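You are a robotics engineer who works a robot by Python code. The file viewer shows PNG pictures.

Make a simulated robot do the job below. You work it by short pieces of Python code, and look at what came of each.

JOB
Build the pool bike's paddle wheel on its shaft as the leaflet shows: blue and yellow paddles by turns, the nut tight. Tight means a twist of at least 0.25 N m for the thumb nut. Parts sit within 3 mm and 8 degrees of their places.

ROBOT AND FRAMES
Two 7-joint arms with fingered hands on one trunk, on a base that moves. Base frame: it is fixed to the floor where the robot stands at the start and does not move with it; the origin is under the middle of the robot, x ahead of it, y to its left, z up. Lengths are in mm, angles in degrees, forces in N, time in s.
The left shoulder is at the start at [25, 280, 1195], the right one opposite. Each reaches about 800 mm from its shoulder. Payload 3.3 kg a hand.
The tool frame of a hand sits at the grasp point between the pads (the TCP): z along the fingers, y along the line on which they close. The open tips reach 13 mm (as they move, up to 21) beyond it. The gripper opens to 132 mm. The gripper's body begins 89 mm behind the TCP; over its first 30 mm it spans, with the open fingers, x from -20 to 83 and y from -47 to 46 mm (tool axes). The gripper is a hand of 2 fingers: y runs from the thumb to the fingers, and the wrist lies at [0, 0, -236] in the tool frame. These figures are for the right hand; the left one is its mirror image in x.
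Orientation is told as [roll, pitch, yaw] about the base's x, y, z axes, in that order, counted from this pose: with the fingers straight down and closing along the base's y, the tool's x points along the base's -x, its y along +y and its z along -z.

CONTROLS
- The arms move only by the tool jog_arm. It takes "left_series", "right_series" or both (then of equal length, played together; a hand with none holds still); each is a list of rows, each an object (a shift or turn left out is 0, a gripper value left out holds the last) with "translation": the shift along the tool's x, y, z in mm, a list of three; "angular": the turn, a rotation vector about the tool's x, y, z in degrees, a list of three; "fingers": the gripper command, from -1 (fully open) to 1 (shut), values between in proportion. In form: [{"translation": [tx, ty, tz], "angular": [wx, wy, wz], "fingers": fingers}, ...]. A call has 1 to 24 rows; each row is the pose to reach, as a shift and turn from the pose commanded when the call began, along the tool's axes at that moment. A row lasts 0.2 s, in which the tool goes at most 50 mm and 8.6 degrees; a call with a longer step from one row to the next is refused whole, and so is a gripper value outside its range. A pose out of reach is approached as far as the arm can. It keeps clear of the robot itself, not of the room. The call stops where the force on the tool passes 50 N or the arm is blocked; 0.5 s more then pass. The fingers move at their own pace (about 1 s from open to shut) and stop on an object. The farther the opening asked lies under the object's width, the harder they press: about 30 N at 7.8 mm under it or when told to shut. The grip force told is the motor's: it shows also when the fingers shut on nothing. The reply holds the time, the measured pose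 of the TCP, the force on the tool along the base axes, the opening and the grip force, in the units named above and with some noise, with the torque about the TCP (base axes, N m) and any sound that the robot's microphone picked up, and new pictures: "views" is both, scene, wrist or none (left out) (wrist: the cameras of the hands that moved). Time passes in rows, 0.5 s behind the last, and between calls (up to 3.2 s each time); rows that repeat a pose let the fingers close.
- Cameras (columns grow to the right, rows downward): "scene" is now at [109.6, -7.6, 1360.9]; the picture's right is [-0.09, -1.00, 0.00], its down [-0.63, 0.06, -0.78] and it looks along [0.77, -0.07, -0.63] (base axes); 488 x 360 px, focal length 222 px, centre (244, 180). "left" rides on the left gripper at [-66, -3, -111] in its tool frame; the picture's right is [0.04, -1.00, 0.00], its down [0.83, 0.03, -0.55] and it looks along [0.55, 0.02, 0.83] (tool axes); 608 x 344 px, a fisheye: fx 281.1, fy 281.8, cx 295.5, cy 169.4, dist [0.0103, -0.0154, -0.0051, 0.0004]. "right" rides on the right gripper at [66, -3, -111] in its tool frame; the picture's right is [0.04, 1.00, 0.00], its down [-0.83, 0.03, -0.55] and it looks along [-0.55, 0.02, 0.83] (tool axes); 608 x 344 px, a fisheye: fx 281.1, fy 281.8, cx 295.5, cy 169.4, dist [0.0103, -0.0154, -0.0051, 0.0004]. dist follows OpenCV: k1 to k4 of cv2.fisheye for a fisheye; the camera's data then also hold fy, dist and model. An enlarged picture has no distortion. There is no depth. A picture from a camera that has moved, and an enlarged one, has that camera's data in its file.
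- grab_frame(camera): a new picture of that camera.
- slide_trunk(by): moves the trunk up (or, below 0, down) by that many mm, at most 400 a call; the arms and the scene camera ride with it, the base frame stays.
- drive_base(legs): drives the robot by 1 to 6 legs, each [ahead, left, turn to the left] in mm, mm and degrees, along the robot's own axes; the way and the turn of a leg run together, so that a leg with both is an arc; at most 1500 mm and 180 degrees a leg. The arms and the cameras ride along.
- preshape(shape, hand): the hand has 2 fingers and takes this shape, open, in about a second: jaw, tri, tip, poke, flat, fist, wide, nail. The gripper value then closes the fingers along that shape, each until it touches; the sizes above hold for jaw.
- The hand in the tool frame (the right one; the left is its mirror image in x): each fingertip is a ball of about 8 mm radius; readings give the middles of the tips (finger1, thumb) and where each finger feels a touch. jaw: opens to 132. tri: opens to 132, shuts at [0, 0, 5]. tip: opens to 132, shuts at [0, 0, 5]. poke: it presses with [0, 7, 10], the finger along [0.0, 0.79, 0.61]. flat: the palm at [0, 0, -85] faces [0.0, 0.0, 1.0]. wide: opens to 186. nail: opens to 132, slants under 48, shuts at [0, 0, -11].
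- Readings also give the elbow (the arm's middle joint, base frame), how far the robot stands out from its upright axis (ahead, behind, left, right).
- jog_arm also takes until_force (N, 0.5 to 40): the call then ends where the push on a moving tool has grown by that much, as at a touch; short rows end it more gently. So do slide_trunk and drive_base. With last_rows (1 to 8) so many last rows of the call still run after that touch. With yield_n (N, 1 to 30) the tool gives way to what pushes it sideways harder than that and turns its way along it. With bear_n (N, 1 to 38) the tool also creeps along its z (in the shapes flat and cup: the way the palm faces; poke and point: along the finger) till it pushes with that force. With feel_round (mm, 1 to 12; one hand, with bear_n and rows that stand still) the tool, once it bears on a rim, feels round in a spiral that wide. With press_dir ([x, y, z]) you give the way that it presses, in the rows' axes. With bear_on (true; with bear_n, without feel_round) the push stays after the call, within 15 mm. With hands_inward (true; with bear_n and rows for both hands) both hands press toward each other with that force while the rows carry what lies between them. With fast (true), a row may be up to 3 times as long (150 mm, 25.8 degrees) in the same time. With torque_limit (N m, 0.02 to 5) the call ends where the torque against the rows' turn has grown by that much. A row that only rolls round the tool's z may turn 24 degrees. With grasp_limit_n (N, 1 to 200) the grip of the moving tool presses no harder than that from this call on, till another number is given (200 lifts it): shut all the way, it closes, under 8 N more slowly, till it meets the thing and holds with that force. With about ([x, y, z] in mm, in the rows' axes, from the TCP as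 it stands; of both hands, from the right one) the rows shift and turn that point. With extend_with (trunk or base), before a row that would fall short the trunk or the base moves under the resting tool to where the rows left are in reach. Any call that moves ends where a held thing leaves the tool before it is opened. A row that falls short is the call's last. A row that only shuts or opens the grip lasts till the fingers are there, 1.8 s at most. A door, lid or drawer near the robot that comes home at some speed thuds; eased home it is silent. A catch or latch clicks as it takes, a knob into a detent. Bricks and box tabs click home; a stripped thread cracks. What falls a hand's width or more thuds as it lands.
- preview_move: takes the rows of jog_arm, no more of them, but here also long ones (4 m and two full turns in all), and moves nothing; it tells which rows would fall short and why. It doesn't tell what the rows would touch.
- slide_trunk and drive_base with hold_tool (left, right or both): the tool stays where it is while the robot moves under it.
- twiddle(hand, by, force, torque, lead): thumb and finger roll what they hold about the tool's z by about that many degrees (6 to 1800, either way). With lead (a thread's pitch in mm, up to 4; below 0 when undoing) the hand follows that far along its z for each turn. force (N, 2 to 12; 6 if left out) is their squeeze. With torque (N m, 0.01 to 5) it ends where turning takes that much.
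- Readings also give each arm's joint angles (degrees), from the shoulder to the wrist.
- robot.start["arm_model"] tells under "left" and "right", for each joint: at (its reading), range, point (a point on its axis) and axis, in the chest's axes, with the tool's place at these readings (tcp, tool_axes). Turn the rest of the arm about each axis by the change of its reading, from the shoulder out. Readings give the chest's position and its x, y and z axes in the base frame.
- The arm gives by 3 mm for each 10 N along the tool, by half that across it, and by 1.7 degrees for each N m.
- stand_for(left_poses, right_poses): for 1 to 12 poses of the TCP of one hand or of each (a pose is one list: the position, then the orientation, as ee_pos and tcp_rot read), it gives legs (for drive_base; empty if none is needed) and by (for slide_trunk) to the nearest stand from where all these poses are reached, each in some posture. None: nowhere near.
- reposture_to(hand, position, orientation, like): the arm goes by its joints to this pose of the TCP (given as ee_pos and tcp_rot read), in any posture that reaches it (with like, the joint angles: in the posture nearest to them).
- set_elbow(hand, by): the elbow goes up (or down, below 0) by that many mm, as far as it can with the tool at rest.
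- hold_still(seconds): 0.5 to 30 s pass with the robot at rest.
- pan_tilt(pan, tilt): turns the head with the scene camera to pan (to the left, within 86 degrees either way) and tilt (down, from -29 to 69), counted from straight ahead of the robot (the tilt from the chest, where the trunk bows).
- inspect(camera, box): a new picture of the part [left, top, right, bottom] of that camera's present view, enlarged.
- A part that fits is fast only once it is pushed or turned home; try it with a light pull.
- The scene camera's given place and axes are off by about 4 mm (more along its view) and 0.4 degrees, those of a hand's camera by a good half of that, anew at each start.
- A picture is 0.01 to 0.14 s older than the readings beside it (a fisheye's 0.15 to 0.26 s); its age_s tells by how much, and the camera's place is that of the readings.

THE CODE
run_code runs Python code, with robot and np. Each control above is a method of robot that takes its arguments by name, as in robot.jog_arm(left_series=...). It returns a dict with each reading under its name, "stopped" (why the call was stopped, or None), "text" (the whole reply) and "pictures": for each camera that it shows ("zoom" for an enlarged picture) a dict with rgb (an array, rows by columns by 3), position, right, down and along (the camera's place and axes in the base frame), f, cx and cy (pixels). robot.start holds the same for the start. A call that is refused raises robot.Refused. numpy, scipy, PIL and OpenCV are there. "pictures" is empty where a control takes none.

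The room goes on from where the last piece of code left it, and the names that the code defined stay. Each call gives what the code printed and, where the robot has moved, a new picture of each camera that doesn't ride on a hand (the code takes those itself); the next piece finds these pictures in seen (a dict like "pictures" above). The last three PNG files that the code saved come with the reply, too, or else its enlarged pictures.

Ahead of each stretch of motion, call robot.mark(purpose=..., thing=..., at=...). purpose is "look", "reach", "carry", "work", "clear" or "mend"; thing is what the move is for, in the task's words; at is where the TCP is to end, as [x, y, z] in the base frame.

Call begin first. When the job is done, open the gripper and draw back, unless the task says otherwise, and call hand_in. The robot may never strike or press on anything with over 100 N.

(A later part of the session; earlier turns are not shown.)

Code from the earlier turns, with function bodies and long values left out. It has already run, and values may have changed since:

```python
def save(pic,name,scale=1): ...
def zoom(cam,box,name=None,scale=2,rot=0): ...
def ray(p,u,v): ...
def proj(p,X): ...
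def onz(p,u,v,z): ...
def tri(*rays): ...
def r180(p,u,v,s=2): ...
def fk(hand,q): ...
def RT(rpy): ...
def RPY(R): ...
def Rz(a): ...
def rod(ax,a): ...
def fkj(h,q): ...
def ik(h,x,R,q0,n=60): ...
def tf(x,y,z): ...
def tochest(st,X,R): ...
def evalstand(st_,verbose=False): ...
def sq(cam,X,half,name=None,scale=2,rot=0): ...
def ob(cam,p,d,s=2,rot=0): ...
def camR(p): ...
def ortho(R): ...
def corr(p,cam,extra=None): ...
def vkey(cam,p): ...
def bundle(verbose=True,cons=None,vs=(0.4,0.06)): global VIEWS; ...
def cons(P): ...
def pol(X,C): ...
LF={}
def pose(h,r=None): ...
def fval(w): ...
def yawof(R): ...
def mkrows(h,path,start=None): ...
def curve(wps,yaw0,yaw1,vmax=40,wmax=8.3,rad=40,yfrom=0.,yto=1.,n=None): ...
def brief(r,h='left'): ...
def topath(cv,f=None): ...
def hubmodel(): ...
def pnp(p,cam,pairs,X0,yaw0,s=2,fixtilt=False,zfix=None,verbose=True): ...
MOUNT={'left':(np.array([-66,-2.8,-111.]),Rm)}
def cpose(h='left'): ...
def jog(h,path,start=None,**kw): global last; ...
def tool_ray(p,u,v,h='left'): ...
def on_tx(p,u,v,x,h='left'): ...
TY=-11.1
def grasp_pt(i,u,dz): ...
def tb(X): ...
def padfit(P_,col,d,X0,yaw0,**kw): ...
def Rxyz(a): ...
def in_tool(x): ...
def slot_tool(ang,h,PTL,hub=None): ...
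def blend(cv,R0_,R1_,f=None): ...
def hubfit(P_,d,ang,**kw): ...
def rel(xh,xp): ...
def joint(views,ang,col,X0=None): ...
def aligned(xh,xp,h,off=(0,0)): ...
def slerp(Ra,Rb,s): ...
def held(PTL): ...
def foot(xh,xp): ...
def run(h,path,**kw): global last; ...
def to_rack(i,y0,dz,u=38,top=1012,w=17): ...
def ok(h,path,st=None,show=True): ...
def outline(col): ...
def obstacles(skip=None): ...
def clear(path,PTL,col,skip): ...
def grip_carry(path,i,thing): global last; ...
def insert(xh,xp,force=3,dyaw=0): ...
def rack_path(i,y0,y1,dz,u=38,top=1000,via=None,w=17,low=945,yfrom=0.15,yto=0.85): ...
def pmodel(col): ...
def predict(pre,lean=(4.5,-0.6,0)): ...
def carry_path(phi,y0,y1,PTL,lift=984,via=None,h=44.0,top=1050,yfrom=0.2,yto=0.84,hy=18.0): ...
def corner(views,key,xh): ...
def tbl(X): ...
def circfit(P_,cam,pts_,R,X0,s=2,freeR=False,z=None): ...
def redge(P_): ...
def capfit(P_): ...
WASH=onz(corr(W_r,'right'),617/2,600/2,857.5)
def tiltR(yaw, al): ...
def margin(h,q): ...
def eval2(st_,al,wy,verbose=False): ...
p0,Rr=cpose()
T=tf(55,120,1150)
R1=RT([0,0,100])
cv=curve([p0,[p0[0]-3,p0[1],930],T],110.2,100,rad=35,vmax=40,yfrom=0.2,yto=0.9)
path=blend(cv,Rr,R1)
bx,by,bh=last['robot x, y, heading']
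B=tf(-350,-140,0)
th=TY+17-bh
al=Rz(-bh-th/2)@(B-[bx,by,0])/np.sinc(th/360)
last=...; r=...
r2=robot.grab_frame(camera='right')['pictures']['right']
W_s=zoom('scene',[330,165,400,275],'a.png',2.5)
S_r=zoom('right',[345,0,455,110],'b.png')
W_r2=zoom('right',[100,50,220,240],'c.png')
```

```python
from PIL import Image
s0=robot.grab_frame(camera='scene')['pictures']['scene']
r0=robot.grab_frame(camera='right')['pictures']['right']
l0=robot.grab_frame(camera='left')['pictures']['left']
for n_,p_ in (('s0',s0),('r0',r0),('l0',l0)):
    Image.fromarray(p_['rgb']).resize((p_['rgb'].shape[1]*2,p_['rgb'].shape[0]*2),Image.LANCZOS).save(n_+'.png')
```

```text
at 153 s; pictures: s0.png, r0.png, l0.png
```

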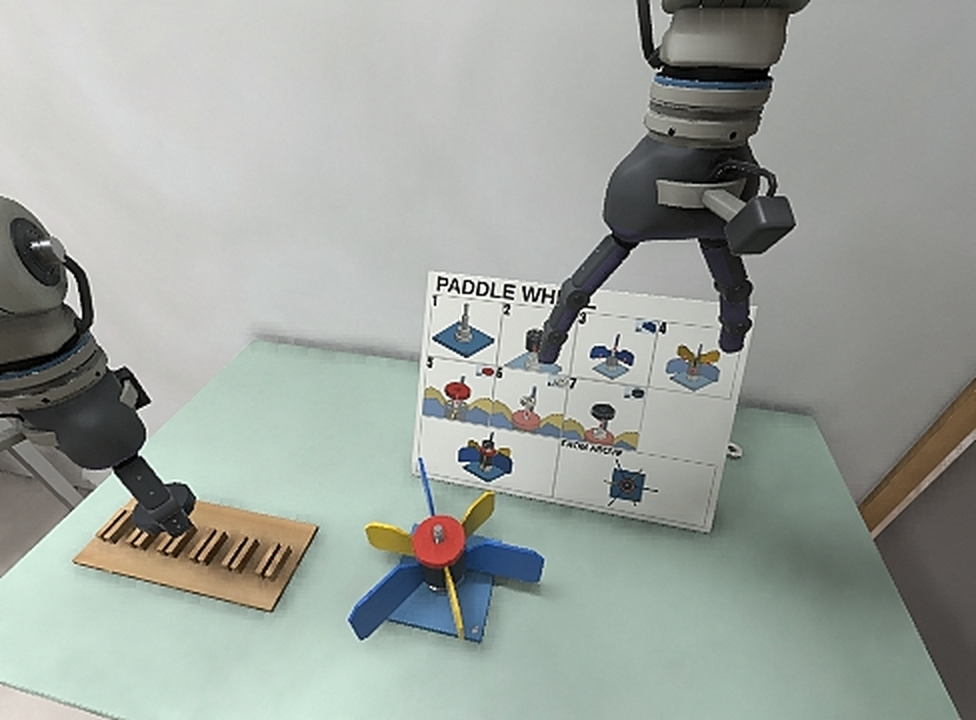

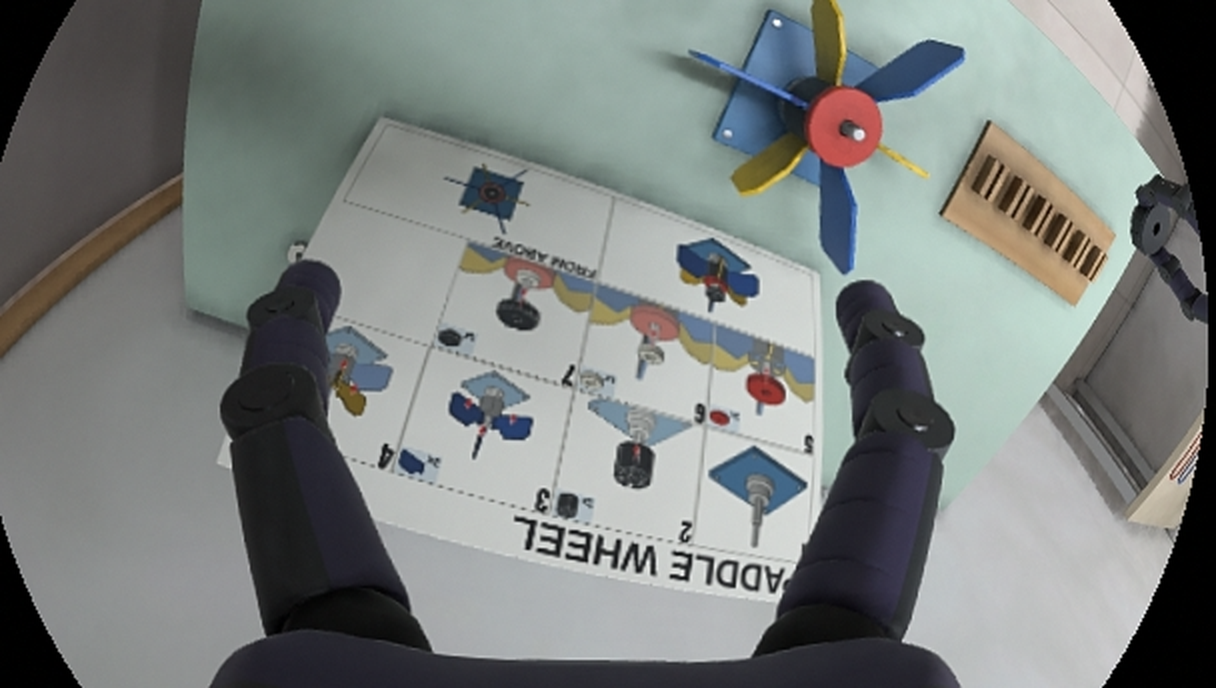

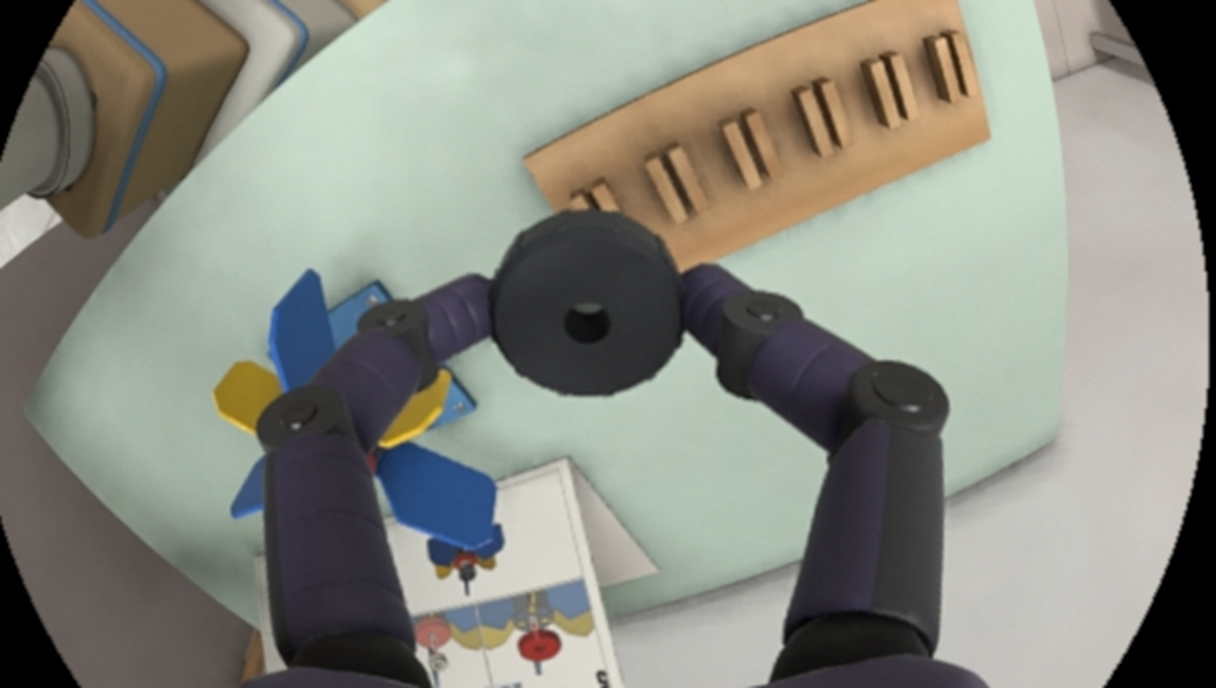

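```python
np.set_printoptions(precision=3,suppress=True)
M_=np.diag([-1.,1,1])
tR=M_@MOUNT['left'][0]; RmR=M_@MOUNT['left'][1]@M_
print(tR,RmR,np.linalg.det(RmR))
p,R=pose('right')
print('from pose',R.T@(np.array(r0['position'])-p), R.T@ortho(camR(r0)))
MOUNT['right']=(tR,RmR)
for k in range(3):
    p_,R_=cpose('right'); print(p_,RPY(R_))
print(p,RPY(R))
np.set_printoptions(precision=2,suppress=True)
a=ray(corr(W_s,'scene'),620/2.5,488/2.5); b=ray(corr(W_r2,'right'),628/2,551/2)
print('washer tri',tri(a,b))
print('on z',onz(corr(W_s,'scene'),620/2.5,488/2.5,857.5),onz(corr(W_r2,'right'),628/2,551/2,857.5))
print('BR',onz(corr(W_s,'scene'),527/2.5,831/2.5,849),onz(corr(W_r2,'right'),859/2,163/2,849),tri(ray(corr(W_s,'scene'),527/2.5,831/2.5),ray(corr(W_r2,'right'),859/2,163/2)))
print('tip',onz(corr(S_r,'right'),775/2,804/2,963.8),'NR',onz(corr(S_r,'right'),446/2,291/2,859.7),'FR',onz(corr(S_r,'right'),177/2,855/2,859.7))
Ws2=sq('scene',WASH,30,'Ws2.png',2)
Wr3=sq('right',WASH,40,'Wr3.png',1.5)
```

```text
[  66.    -2.8 -111. ] [[ 0.041 -0.833 -0.552]
 [ 0.999  0.034  0.023]
 [-0.    -0.553  0.833]] 1.000000000000001
from pose [  66.373   -4.77  -109.476] [[ 0.04  -0.833 -0.552]
 [ 0.999  0.034  0.021]
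 [ 0.001 -0.553  0.834]]
[ 649.644 -391.209 1193.965] [-0.178  0.111  6.151]
[ 649.644 -391.209 1193.965] [-0.178  0.111  6.151]
[ 649.644 -391.209 1193.965] [-0.178  0.111  6.151]
[ 649.8 -389.  1195.5] [-0.1  0.1  6.2]
washer tri (array([ 820.78, -644.53,  866.71]), [1.702817120646549, 1.7028171206465168])
on z [ 828.79 -649.01  857.5 ] [ 825.37 -651.42  857.5 ]
BR [ 691.21 -565.69  849.  ] [ 687.74 -565.58  849.  ] (array([ 686.02, -561.87,  857.56]), [0.6689857217510855, 0.6689857217512233])
tip [ 623.52 -218.69  963.8 ] NR [ 563.52 -259.04  859.7 ] FR [ 663.04 -278.57  859.7 ]
at 153 s; pictures: Ws2.png, Wr3.png
```

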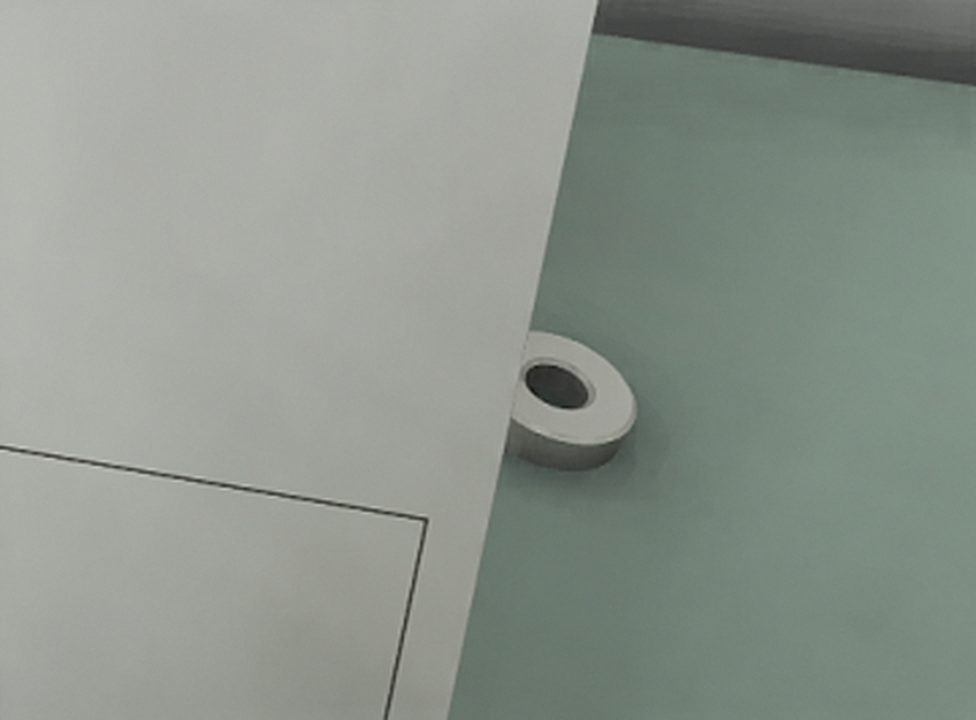

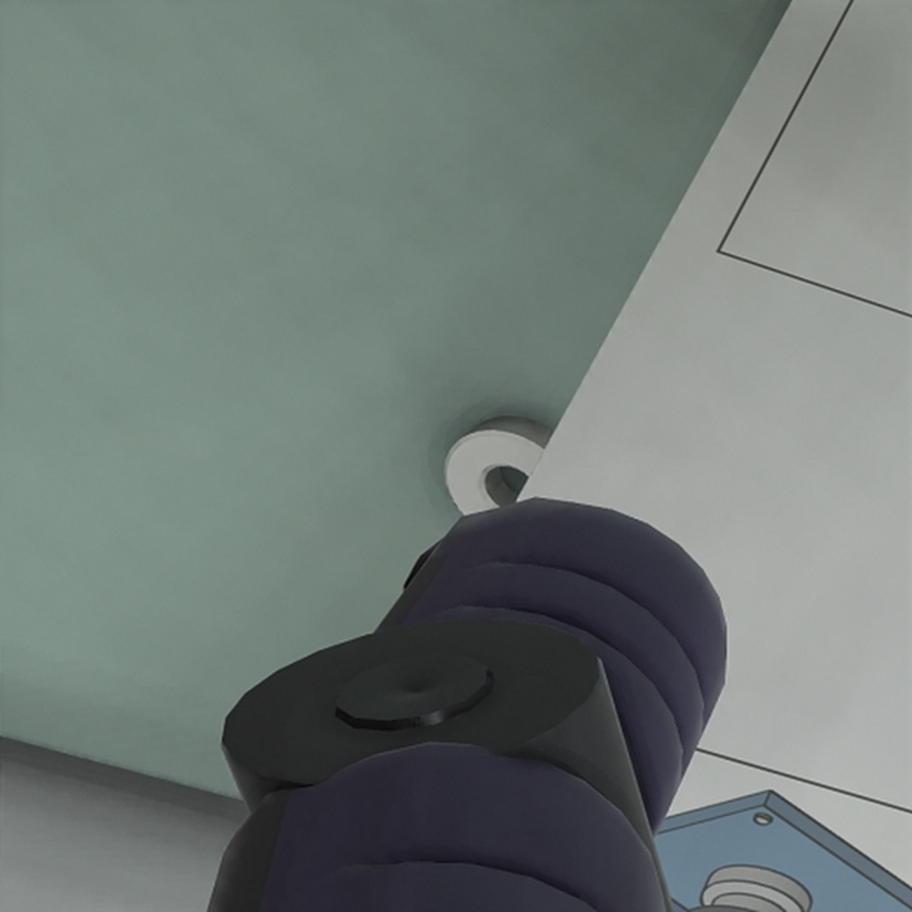

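```python
WASH=np.array([827.0,-648.5,857.5])
print('washer tbl',tbl(WASH),'TR',tbl(LF['TR'][0]),'BR',tbl([688,-564,849]))
# hand as spheres in tool frame (right)
SPH=[]
for sgn in (1,-1):
    for (y,z,r_) in ((27,-5,9),(40,-18,13),(50,-35,14),(52,-50,13),(46,-70,13),(38,-90,14)):
        SPH.append((0,sgn*y,z,r_))
    SPH+= [(0,sgn*25,-110,24),(0,sgn*18,-135,32)]
SPH+=[(0,0,-160,45),(0,0,-190,52),(0,0,-236,60),(-20,0,-130,20),(66,0,-118,24),(45,0,-135,18)]
SPH=np.array(SPH,float)
def dleaf(X):
    x,y=tbl(X)[:2]; z=X[2]
    # prism: y>=-331, behind the leaning face, below top
    dy=max(0,-331-y)
    a=np.array([120,848.]); b=np.array([278,1114.]); c=np.array([330,848.])
    P=np.array([x,z])
    def seg(a,b):
        t=np.clip((P-a)@(b-a)/((b-a)@(b-a)),0,1); return np.linalg.norm(P-a-t*(b-a))
    cr=lambda a,b:(b-a)[0]*(P-a)[1]-(b-a)[1]*(P-a)[0]
    inside=cr(a,b)<0 and cr(b,c)<0
    d2=0 if inside else min(seg(a,b),seg(b,c))
    return np.hypot(dy,d2)
def clr(p,R):
    d=[dleaf(p+R@s[:3])-s[3] for s in SPH]; k=int(np.argmin(d)); return round(d[k],1),tuple(SPH[k,:3])
for dy_ in (30,45,60,75,90):
    for al in (8,14):
        R=tiltR(TY+dy_,al); p=np.r_[WASH[:2],853.]
        t=robot.preview_move(right_series=mkrows('right',[(tf(150,-430,1100),R,None),(tf(250,-400,960),R,None),(p,R,None)],cpose('right')))['text']
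        print(dy_,al,clr(p,R),t.split('\n')[0][:230])
```

```text
washer tbl [ 281.37 -384.93  857.5 ] TR [ 276.34 -329.88 1112.36] BR [ 128.7  -328.77  849.  ]
30 8 (np.float64(-0.9), (np.float64(0.0), np.float64(50.0), np.float64(-35.0))) every row is in reach
30 14 (np.float64(0.9), (np.float64(0.0), np.float64(50.0), np.float64(-35.0))) every row is in reach
45 8 (np.float64(8.0), (np.float64(0.0), np.float64(50.0), np.float64(-35.0))) every row is in reach
45 14 (np.float64(10.6), (np.float64(0.0), np.float64(50.0), np.float64(-35.0))) every row is in reach
60 8 (np.float64(19.1), (np.float64(0.0), np.float64(50.0), np.float64(-35.0))) every row is in reach
60 14 (np.float64(22.3), (np.float64(0.0), np.float64(50.0), np.float64(-35.0))) every row is in reach
75 8 (np.float64(25.7), (np.float64(0.0), np.float64(0.0), np.float64(-236.0))) every row is in reach
75 14 (np.float64(34.8), (np.float64(0.0), np.float64(40.0), np.float64(-18.0))) every row is in reach
90 8 (np.float64(26.8), (np.float64(0.0), np.float64(0.0), np.float64(-236.0))) every row is in reach
90 14 (np.float64(45.3), (np.float64(0.0), np.float64(-40.0), np.float64(-18.0))) every row is in reach
at 153 s; pictures: scene
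```

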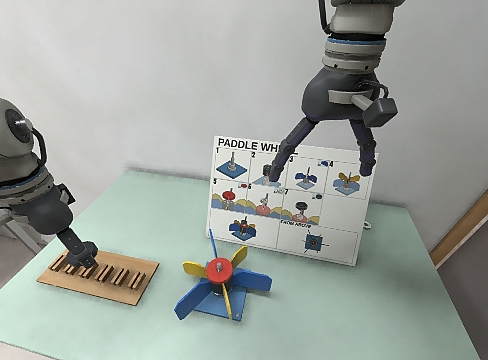

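```python
st_=(np.array([253.1,-283.8,0]),6.4,1237.3)
def qof(h,X,R,q0):
    X,R=tochest(st_,np.array(X,float),R); q,e,P=ik(h,X,R,q0,60); return q.round(),round(e,1),round(margin(h,q))
for wy in (45,60,75,90):
    for al in (8,12):
        print(wy,al,qof('right',np.r_[WASH[:2],853.],tiltR(TY+wy,al),[100,20,-110,60,-60,20,0]))
for wy in (30,60,90):
    for al in (8,12):
        print('shaft',wy,al,qof('right',tf(0,0,950),tiltR(TY+wy,al),[100,20,-110,90,-60,20,-40]),qof('right',tf(0,0,1000),tiltR(TY+wy,al),[100,20,-110,90,-60,20,-40]))
p0,R0_=cpose('right')
Rg=tiltR(TY+80,10)
hov=np.r_[WASH[:2],890.]
cv=curve([p0,tf(130,-400,1110),tf(255,-405,960),hov],yawof(R0_),yawof(Rg),vmax=46,rad=[110,60],yto=0.75)
path=blend(cv,R0_,Rg,fval(40))
print(len(path),[clr(p,R)[0] for p,R,f in path])
ok('right',path)
```

```text
45 8 (array([  29.,    6., -124.,    6.,    1.,   14.,   11.]), np.float64(908.4), -7)
45 12 (array([  29.,    6., -119.,    7.,    1.,   13.,    6.]), np.float64(903.8), -6)
60 8 (array([  29.,    6., -124.,    6.,    1.,   16.,    3.]), np.float64(912.8), -7)
60 12 (array([  29.,    7., -120.,    7.,    1.,   15.,   -2.]), np.float64(908.8), -7)
75 8 (array([  30.,    6., -124.,    5.,    1.,   19.,   -5.]), np.float64(919.2), -7)
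75 12 (array([  29.,    7., -120.,    6.,    1.,   18.,  -10.]), np.float64(915.9), -7)
90 8 (array([  30.,    6., -125.,    5.,    1.,   21.,  -13.]), np.float64(926.6), -8)
90 12 (array([  30.,    7., -122.,    5.,    1.,   21.,  -17.]), np.float64(924.4), -7)
shaft 30 8 (array([  23.,  -15., -138.,    2.,   -0.,    5.,   22.]), np.float64(802.6), -9) (array([  24.,  -16., -141.,    2.,   -1.,    5.,   27.]), np.float64(752.4), -9)
shaft 30 12 (array([  23.,  -15., -137.,    2.,    0.,    3.,   18.]), np.float64(798.5), -9) (array([  23.,  -15., -139.,    2.,   -0.,    3.,   22.]), np.float64(748.2), -9)
shaft 60 8 (array([  25.,  -14., -138.,    4.,    0.,    8.,    7.]), np.float64(799.1), -8) (array([  25.,  -15., -140.,    4.,   -0.,    8.,   10.]), np.float64(749.7), -8)
shaft 60 12 (array([  24.,  -14., -134.,    2.,    1.,    8.,   -0.]), np.float64(794.0), -9) (array([  24.,  -15., -135.,    2.,    1.,    8.,    2.]), np.float64(744.9), -9)
shaft 90 8 (array([  25.,  -15., -137.,    3.,    0.,   14.,  -11.]), np.float64(805.8), -9) (array([  26.,  -15., -139.,    3.,    0.,   13.,   -8.]), np.float64(757.3), -8)
shaft 90 12 (array([  26.,  -13., -134.,    6.,    1.,   12.,  -17.]), np.float64(802.4), -7) (array([  26.,  -13., -135.,    6.,    1.,   11.,  -14.]), np.float64(753.6), -7)
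15 [np.float64(205.4), np.float64(192.1), np.float64(176.8), np.float64(159.8), np.float64(141.8), np.float64(123.6), np.float64(106.9), np.float64(91.3), np.float64(77.6), np.float64(64.7), np.float64(56.1), np.float64(51.1), np.float64(46.6), np.float64(39.3), np.float64(34.4)]
every row is in reach
at 153 s; pictures: scene
```

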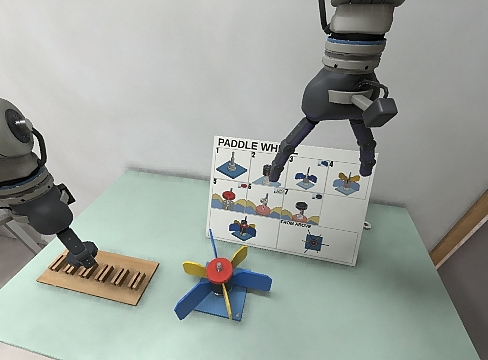

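```python
def qof(h,X,R,q0):
    C=np.array(last['chest position']); A=np.array(last['chest axes']).T
    q,e,P=ik(h,A.T@(np.array(X,float)-C),A.T@R,q0,60); return q.round(),round(float(e),1),round(margin(h,q))
print('now',qof('right',p0,R0_,last['right_joint angles']))
for wy in (45,60,75,90):
    for al in (8,12):
        print(wy,al,qof('right',np.r_[WASH[:2],853.],tiltR(TY+wy,al),[100,20,-110,60,-60,20,0]))
for wy in (30,60,90):
    for al in (8,12):
        print('shaft',wy,al,qof('right',tf(0,0,950),tiltR(TY+wy,al),[100,20,-110,90,-60,20,-40]),qof('right',tf(0,0,1000),tiltR(TY+wy,al),[100,20,-110,90,-60,20,-40]))
```

```text
now (array([ 148.,    4., -126.,   83.,  -71.,   60.,   70.]), 0.0, 13)
45 8 (array([  86.,   25., -120.,   27.,  -61.,   28.,  -16.]), 0.0, 4)
45 12 (array([  83.,   33., -102.,   37.,  -64.,   14.,  -20.]), 0.0, 8)
60 8 (array([  86.,   23., -131.,   25.,  -55.,   39.,  -25.]), 0.0, 3)
60 12 (array([  85.,   28., -116.,   28.,  -60.,   29.,  -33.]), 0.0, 4)
75 8 (array([  86.,   21., -142.,   24.,  -47.,   50.,  -32.]), 0.0, 2)
75 12 (array([  86.,   25., -134.,   25.,  -49.,   46.,  -37.]), 0.0, 2)
90 8 (array([  85.,   19., -147.,   19.,  -38.,   59.,  -39.]), 28.4, 0)
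90 12 (array([  84.,   22., -147.,   20.,  -36.,   60.,  -39.]), 11.3, 0)
shaft 30 8 (array([ 108.,  -17., -110.,   78.,  -68.,   13.,   83.]), 0.0, 6) (array([ 117.,  -16., -110.,   80.,  -66.,   21.,   85.]), 0.0, 7)
shaft 30 12 (array([ 108.,  -15., -109.,   83.,  -68.,    7.,   87.]), 0.0, 8) (array([ 117.,  -15., -108.,   85.,  -66.,   15.,   89.]), 0.0, 8)
shaft 60 8 (array([ 106.,  -13., -109.,   80.,  -65.,   12.,   52.]), 0.0, 10) (array([ 115.,  -12., -109.,   82.,  -64.,   21.,   54.]), 0.0, 11)
shaft 60 12 (array([ 106.,   -9., -107.,   87.,  -64.,    6.,   55.]), 0.0, 14) (array([ 115.,   -9., -106.,   88.,  -63.,   14.,   57.]), 0.0, 14)
shaft 90 8 (array([ 105.,  -11., -108.,   78.,  -64.,   16.,   19.]), 0.0, 12) (array([ 114.,  -10., -108.,   80.,  -63.,   24.,   22.]), 0.0, 13)
shaft 90 12 (array([ 104.,   -6., -106.,   84.,  -63.,   10.,   20.]), 0.0, 17) (array([ 112.,   -6., -106.,   86.,  -62.,   18.,   23.]), 0.0, 17)
at 153 s; pictures: none, as the robot has not moved
```

```python
Rg=tiltR(TY+62,14)
hov=np.r_[WASH[:2],884.]+np.r_[Rz(TY)[:2,:2]@np.array([-2,-3.]),0]
p0,R0_=cpose('right')
cv=curve([p0,tf(130,-405,1110),tf(255,-412,960),hov],yawof(R0_),yawof(Rg),vmax=46,rad=[110,60],yto=0.75)
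path=blend(cv,R0_,Rg,fval(40)); path+= [path[-1]]
print(len(path),[float(clr(p,R)[0]) for p,R,f in path])
if ok('right',path):
    robot.mark(purpose='reach',thing='washer',at=[float(x) for x in np.r_[WASH[:2],853.]])
    r=robot.preshape(shape='nail',hand='right'); last=r; brief(r,'right')
    r=run('right',path)
    Wa=zoom('right',[200,40,400,260],'Wa.png',1.5)
    rr=robot.grab_frame(camera='right')['pictures']['right']
    Image.fromarray(rr['rgb']).resize((1216,688),Image.LANCZOS).save('r1.png')
```

```text
16 [206.3, 193.8, 179.1, 162.8, 145.5, 130.0, 115.9, 101.4, 82.8, 62.3, 50.5, 44.7, 39.3, 32.5, 26.9, 26.9]
every row is in reach
t 153.5 stopped: None | pos [650.6, -390.5, 1194.6] rot [-0.1, 0.1, 6.2] F [0.1, -0.3, -0.3] T [0.03, 0.0, -0.01] w 131.9 gf 0.1 tips [[0.5, 73.7, 4.7], [-0.2, -73.3, 4.8]] q [143.6, 6.0, -116.6, 80.6, -83.7, 54.3, 64.7] chest [261.7, -284.7, 1237.3]
t 157.8 stopped: None | pos [825.0, -652.5, 885.7] rot [-0.1, -13.8, 51.3] F [0.0, -0.1, -0.3] T [0.04, 0.04, -0.01] w 39.8 gf 0.1 tips [[0.3, 28.4, -11.7], [0.9, -28.0, -12.5]] q [96.8, 37.9, -126.7, 51.6, -51.3, 29.3, -21.2] chest [262.9, -285.8, 1236.2]
   >> right joints allow a turn about the tool's z of: [240.0, -160.0]
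   cpose [ 824.43 -651.98  885.83] [ -0.12 -13.98  51.2 ]  target [ 824.46 -651.06  884.  ] [  0.  -14.   50.9]
at 158 s; pictures: scene, Wa.png, r1.png
```

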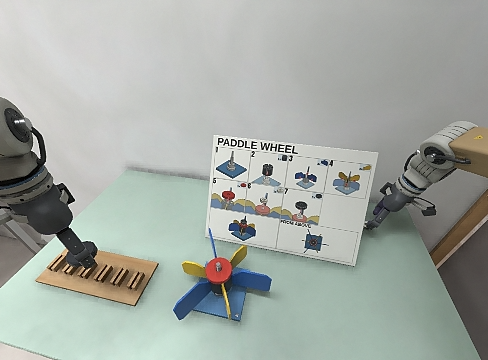

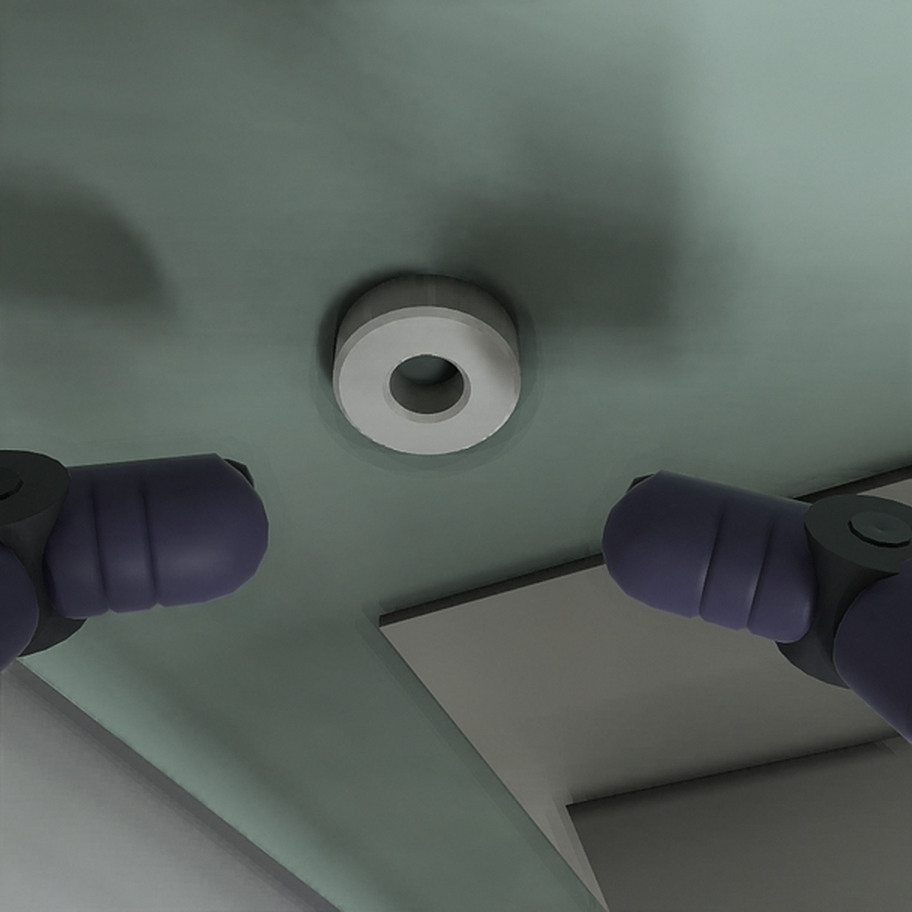

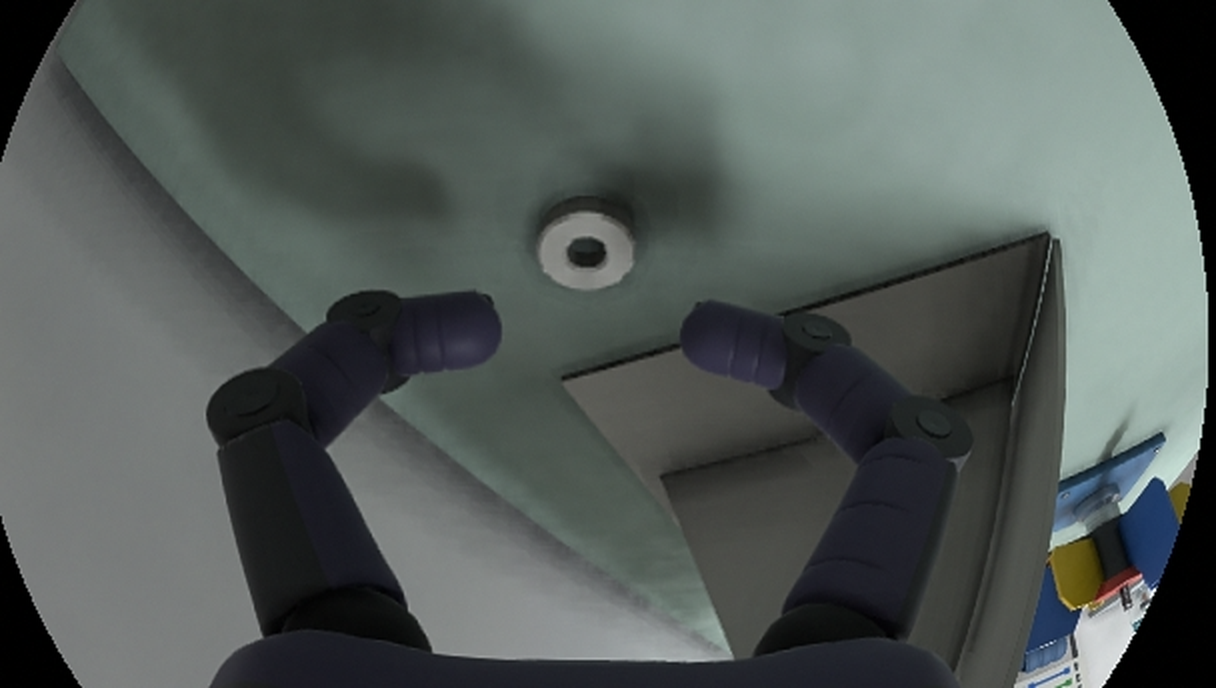

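```python
import cv2
def up(p,name,s=1.5):
    im=Image.fromarray(p['rgb']); im.resize((int(im.width*s),int(im.height*s)),Image.LANCZOS).save(name)
for n_,(u,v) in dict(dL=(365,310),dR=(818,330),mL=(250,398),mR=(935,425)).items():
    print(n_,on_tx(rr,u/2,v/2,10,'right'))
for n_,(u,v) in dict(tipL=(268,525),tipR=(603,540),nailL=(250,478),nailR=(632,483)).items():
    print(n_,on_tx(Wa,u/1.5,v/1.5,0,'right'))
pts=[(333,385),(521,385),(428,456),(428,306),(360,325),(497,326),(362,436),(494,436)]
circfit(Wa,'right',pts,14,WASH,s=1.5)
circfit(Wa,'right',pts,14,WASH,s=1.5,freeR=True,z=857)
circfit(Wa,'right',pts,14,WASH,s=1.5,freeR=True,z=859.5)
a=ray(corr(Wa,'right'),427/1.5,385/1.5)
b=ray(corr(W_r2,'right'),628/2,551/2); c=ray(corr(W_s,'scene'),620/2.5,488/2.5)
print(tri(a,b),tri(a,c),tri(a,b,c))
print(onz(corr(Wa,'right'),427/1.5,385/1.5,857.5))
print('plate corner',tbl(onz(corr(rr,'right'),562/2,380/2,849)),tbl(onz(corr(rr,'right'),1050/2,233/2,849)))
Wb=zoom('right',[262,92,326,156],'Wb.png',1.5)
Ws3=sq('scene',WASH+[0,0,15],30,'Ws3.png',2)
```

```text
dL [ 10.   -47.97 -18.07]
dR [ 10.    46.61 -19.72]
mL [ 10.   -60.25 -48.19]
mR [ 10.    60.32 -49.85]
tipL [  0.   -20.46  -7.75]
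tipR [ 0.   19.65 -8.52]
nailL [  0.   -24.21   3.22]
nailR [ 0.   25.33  5.43]
circle [ 828.33 -649.96  858.7    14.  ] rms 0.19
circle [ 829.18 -648.88  857.5    14.19] rms 0.19
circle [ 827.93 -650.47  857.5    13.9 ] rms 0.19
(array([ 826.3 , -650.86,  859.15]), [1.6021293445170235, 1.6021293445168836]) (array([ 829.  , -649.17,  857.28]), [0.019229151608352993, 0.0192291516083698]) (array([ 827.28, -649.97,  858.18]), [1.161015914401201, 2.4640949194541264, 1.6963404635690362])
[ 828.91 -649.3   857.5 ]
plate corner [ 321.25 -328.78  849.  ] [ 130.07 -326.9   849.  ]
at 158 s; pictures: Wb.png, Ws3.png
```

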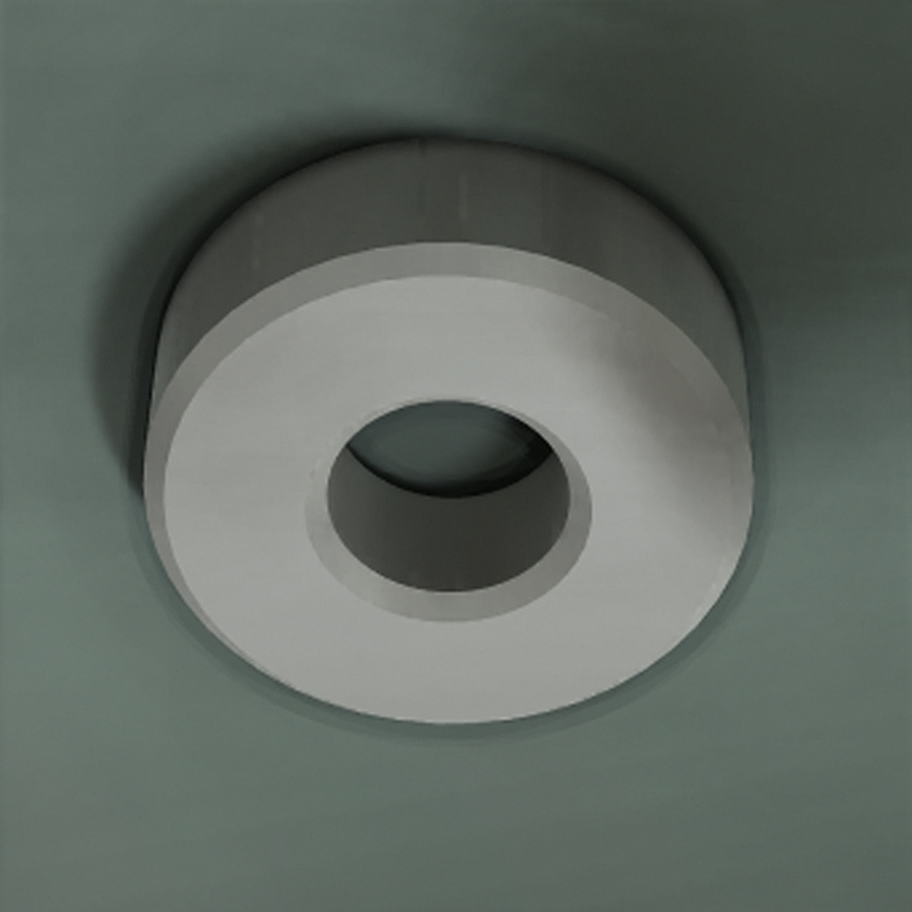

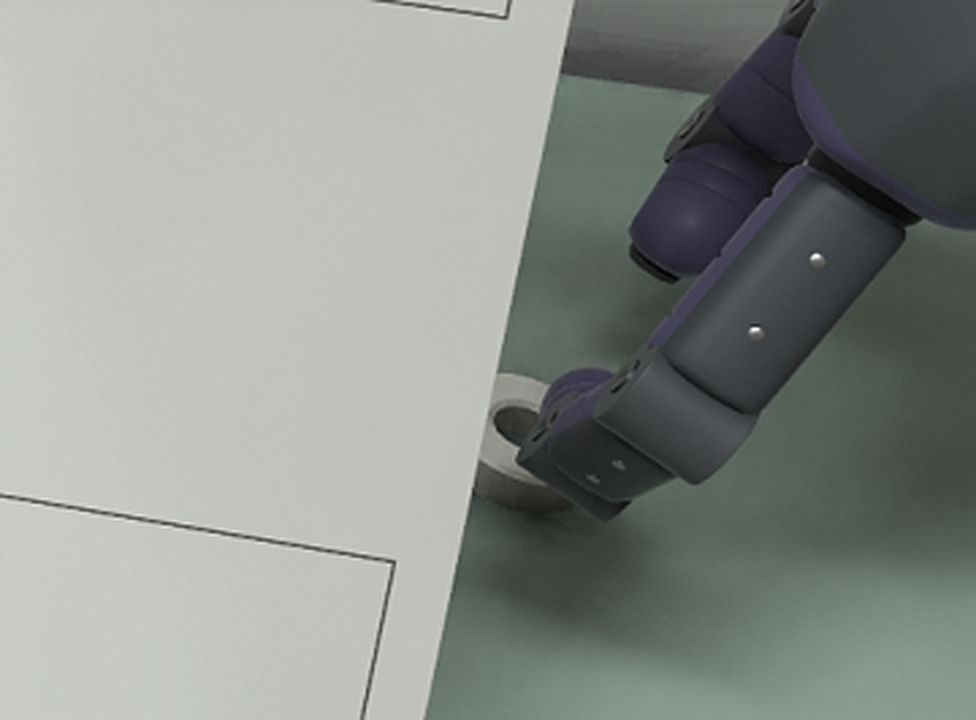

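```python
WASH=np.array([828.8,-649.4,857.5])
Rg=tiltR(TY+62,8)
BALL=np.array([0,-0.4,-8.2])
g=np.r_[WASH[:2],858.5]-Rg@BALL
p0,R0_=cpose('right')
print(g,p0)
path=[]
for s,z in ((0.4,878),(0.8,869),(1,861),(1,856),(1,853),(1,851),(1,849),(1,847.5),(1,846),(1,844.5)):
    p=p0+(g-p0)*s; p[2]=z
    path.append((p,slerp(R0_,Rg,s),None))
print([float(clr(p,R)[0]) for p,R,f in path])
if ok('right',path):
    r=jog('right',path,until_force=3)
    print(r.get('right_touch'))
    Wc=zoom('right',[235,100,355,220],'Wc.png',1.5)
    Ws4=sq('scene',WASH+[0,0,10],30,'Ws4.png',2)
```

```text
[ 829.21 -648.26  850.38] [ 824.43 -651.98  885.83]
[24.9, 21.7, 20.1, 20.1, 20.1, 20.1, 20.1, 20.1, 20.1, 20.1]
every row is in reach
t 160.9 stopped: stopped in row 10 (right hand): the force on the tool changed by as much as was asked; the commanded pose now lies on the row's line, as far along as the tool got | pos [831.2, -647.4, 848.1] rot [0.1, -8.2, 50.9] F [0.6, 0.2, 2.9] T [-0.01, 0.0, 0.02] w 39.9 gf 0.1 tips [[0.3, 28.4, -11.7], [-0.4, -28.0, -11.2]] q [87.1, 24.1, -133.6, 28.9, -51.1, 39.7, -22.7] chest [263.0, -286.1, 1239.4]
   >> right_touch: [[5.0, 23.8, -3.2], [5.4, -23.2, -3.2]]
   >> right joints allow a turn about the tool's z of: [200.0, -160.0]
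   >> stopped in row 10 (right hand): the force on the tool changed by as much as was asked; the commanded pose now lies on the row's line, as far along as the tool got
   cpose [ 830.58 -647.62  848.5 ] [ 0.11 -8.23 50.72]  target [ 829.21 -648.26  844.5 ] [-0.  -8.  50.9]
[[5.0, 23.8, -3.2], [5.4, -23.2, -3.2]]
at 161 s; pictures: scene, Wc.png, Ws4.png
```

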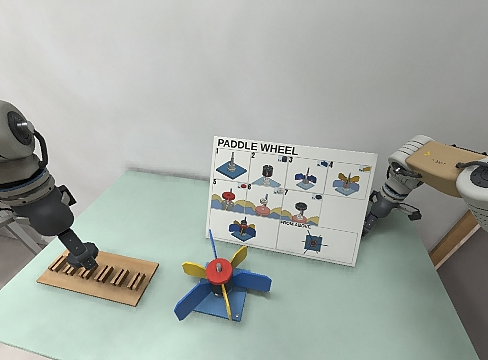

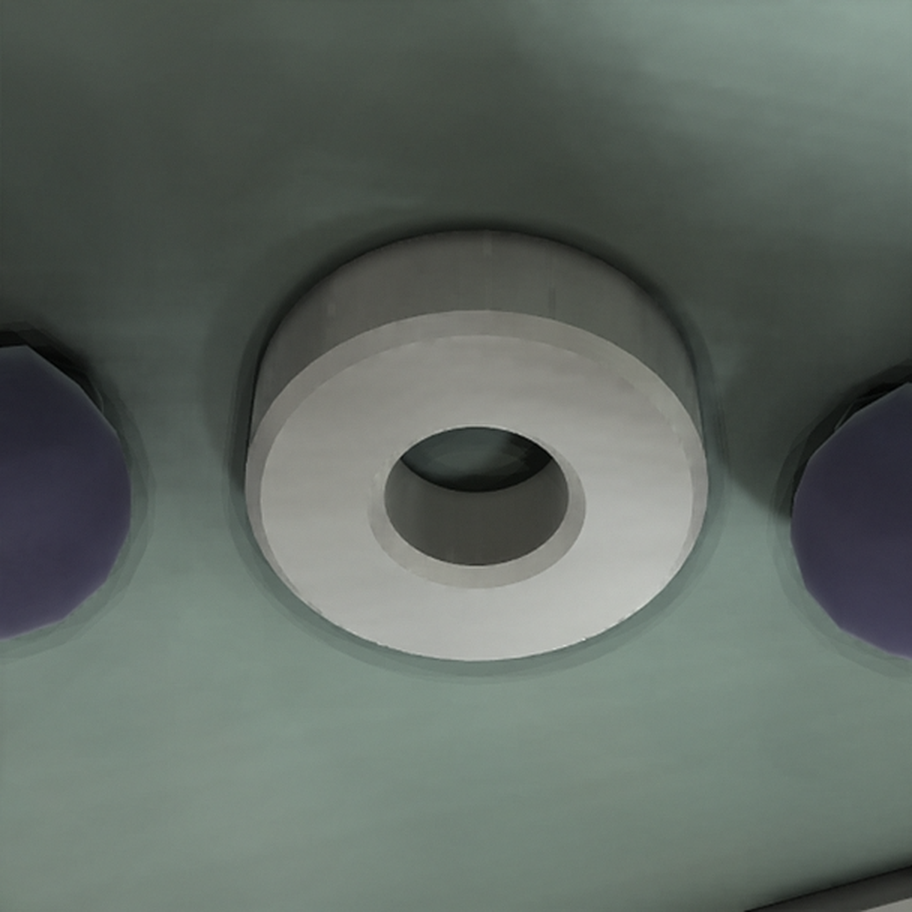

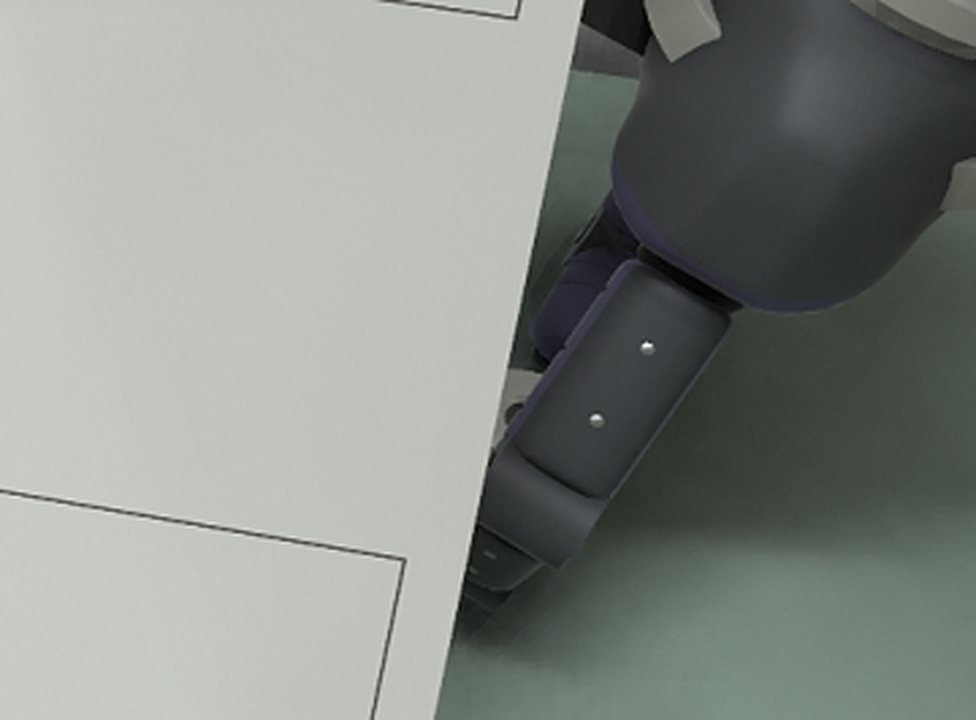

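```python
robot.mark(purpose='reach',thing='washer',at=[829.5,-648.0,848.5])
rows=[{'translation':[1.1,0.7,0],'angular':[0,0,0],'fingers':1.0}]*7
r=robot.jog_arm(right_series=rows,grasp_limit_n=6,bear_n=3); last=r; brief(r,'right'); print(cpose('right')[0])
Wd=zoom('right',[235,100,355,220],'Wd.png',1.5)
```

```text
t 162.5 stopped: None | pos [830.9, -649.0, 846.9] rot [0.0, -8.2, 50.8] F [0.8, -1.4, 2.3] T [-0.02, 0.02, 0.02] w 23.8 gf 5.5 tips [[0.0, 18.1, -12.5], [-0.4, -20.9, -12.1]] q [87.1, 24.4, -133.0, 29.5, -51.3, 38.9, -22.8] chest [263.0, -286.2, 1239.5]
   >> right_mean force: [-0.05, -0.11, 1.48]
   >> right_touch: [[-0.4, 11.8, -10.8], [1.8, -14.4, -10.5]]
   >> right joints allow a turn about the tool's z of: [200.0, -160.0]
[ 830.52 -648.57  845.64]
at 163 s; pictures: scene, Wd.png
```

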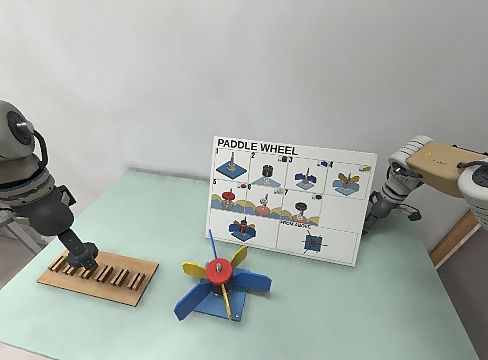

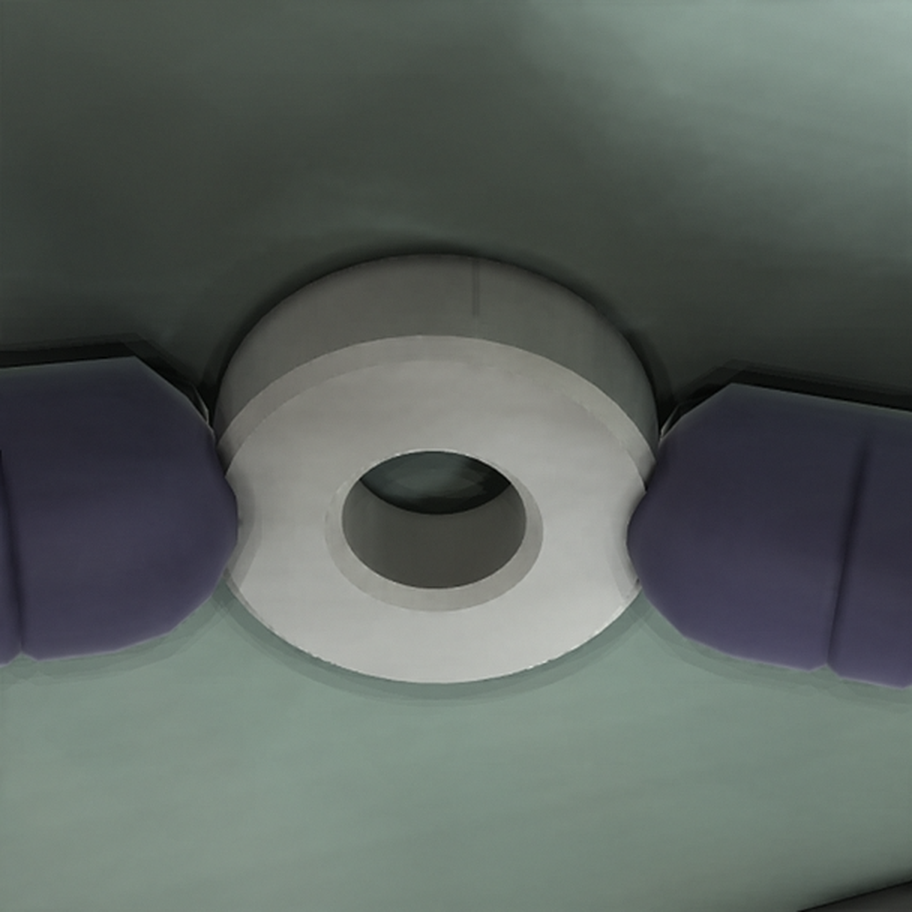

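```python
p0,R0_=cpose('right')
robot.mark(purpose='carry',thing='washer',at=[625.0,-216.6,941.0])
path=[(p0+[0,0,dz]+np.r_[Rz(TY)[:2,:2]@np.array([-0.3,-0.4])*max(0,dz-12),0],R0_,None) for dz in (6,14,22,30,38)]
if ok('right',path):
    r=jog('right',path); print(r.get('right_touch'))
    We=zoom('right',[235,100,355,220],'We.png',1.5)
```

```text
every row is in reach
t 164.5 stopped: None | pos [819.7, -658.7, 883.6] rot [0.1, -8.2, 50.8] F [0.1, -0.6, 0.1] T [0.02, -0.05, -0.01] w 23.2 gf 6.0 tips [[0.0, 18.1, -12.5], [0.0, -22.4, -11.8]] q [94.4, 31.9, -127.0, 42.5, -58.1, 31.1, -25.0] chest [263.2, -286.5, 1239.4]
   >> right_touch: [[-1.2, 12.1, -10.2], [1.0, -14.4, -10.3]]
   >> right joints allow a turn about the tool's z of: [220.0, -160.0]
   cpose [ 819.18 -657.43  883.26] [ 0.04 -8.34 50.75]  target [ 820.87 -657.28  883.64] [ 0.05 -8.26 50.71]
[[-1.2, 12.1, -10.2], [1.0, -14.4, -10.3]]
at 165 s; pictures: scene, We.png
```

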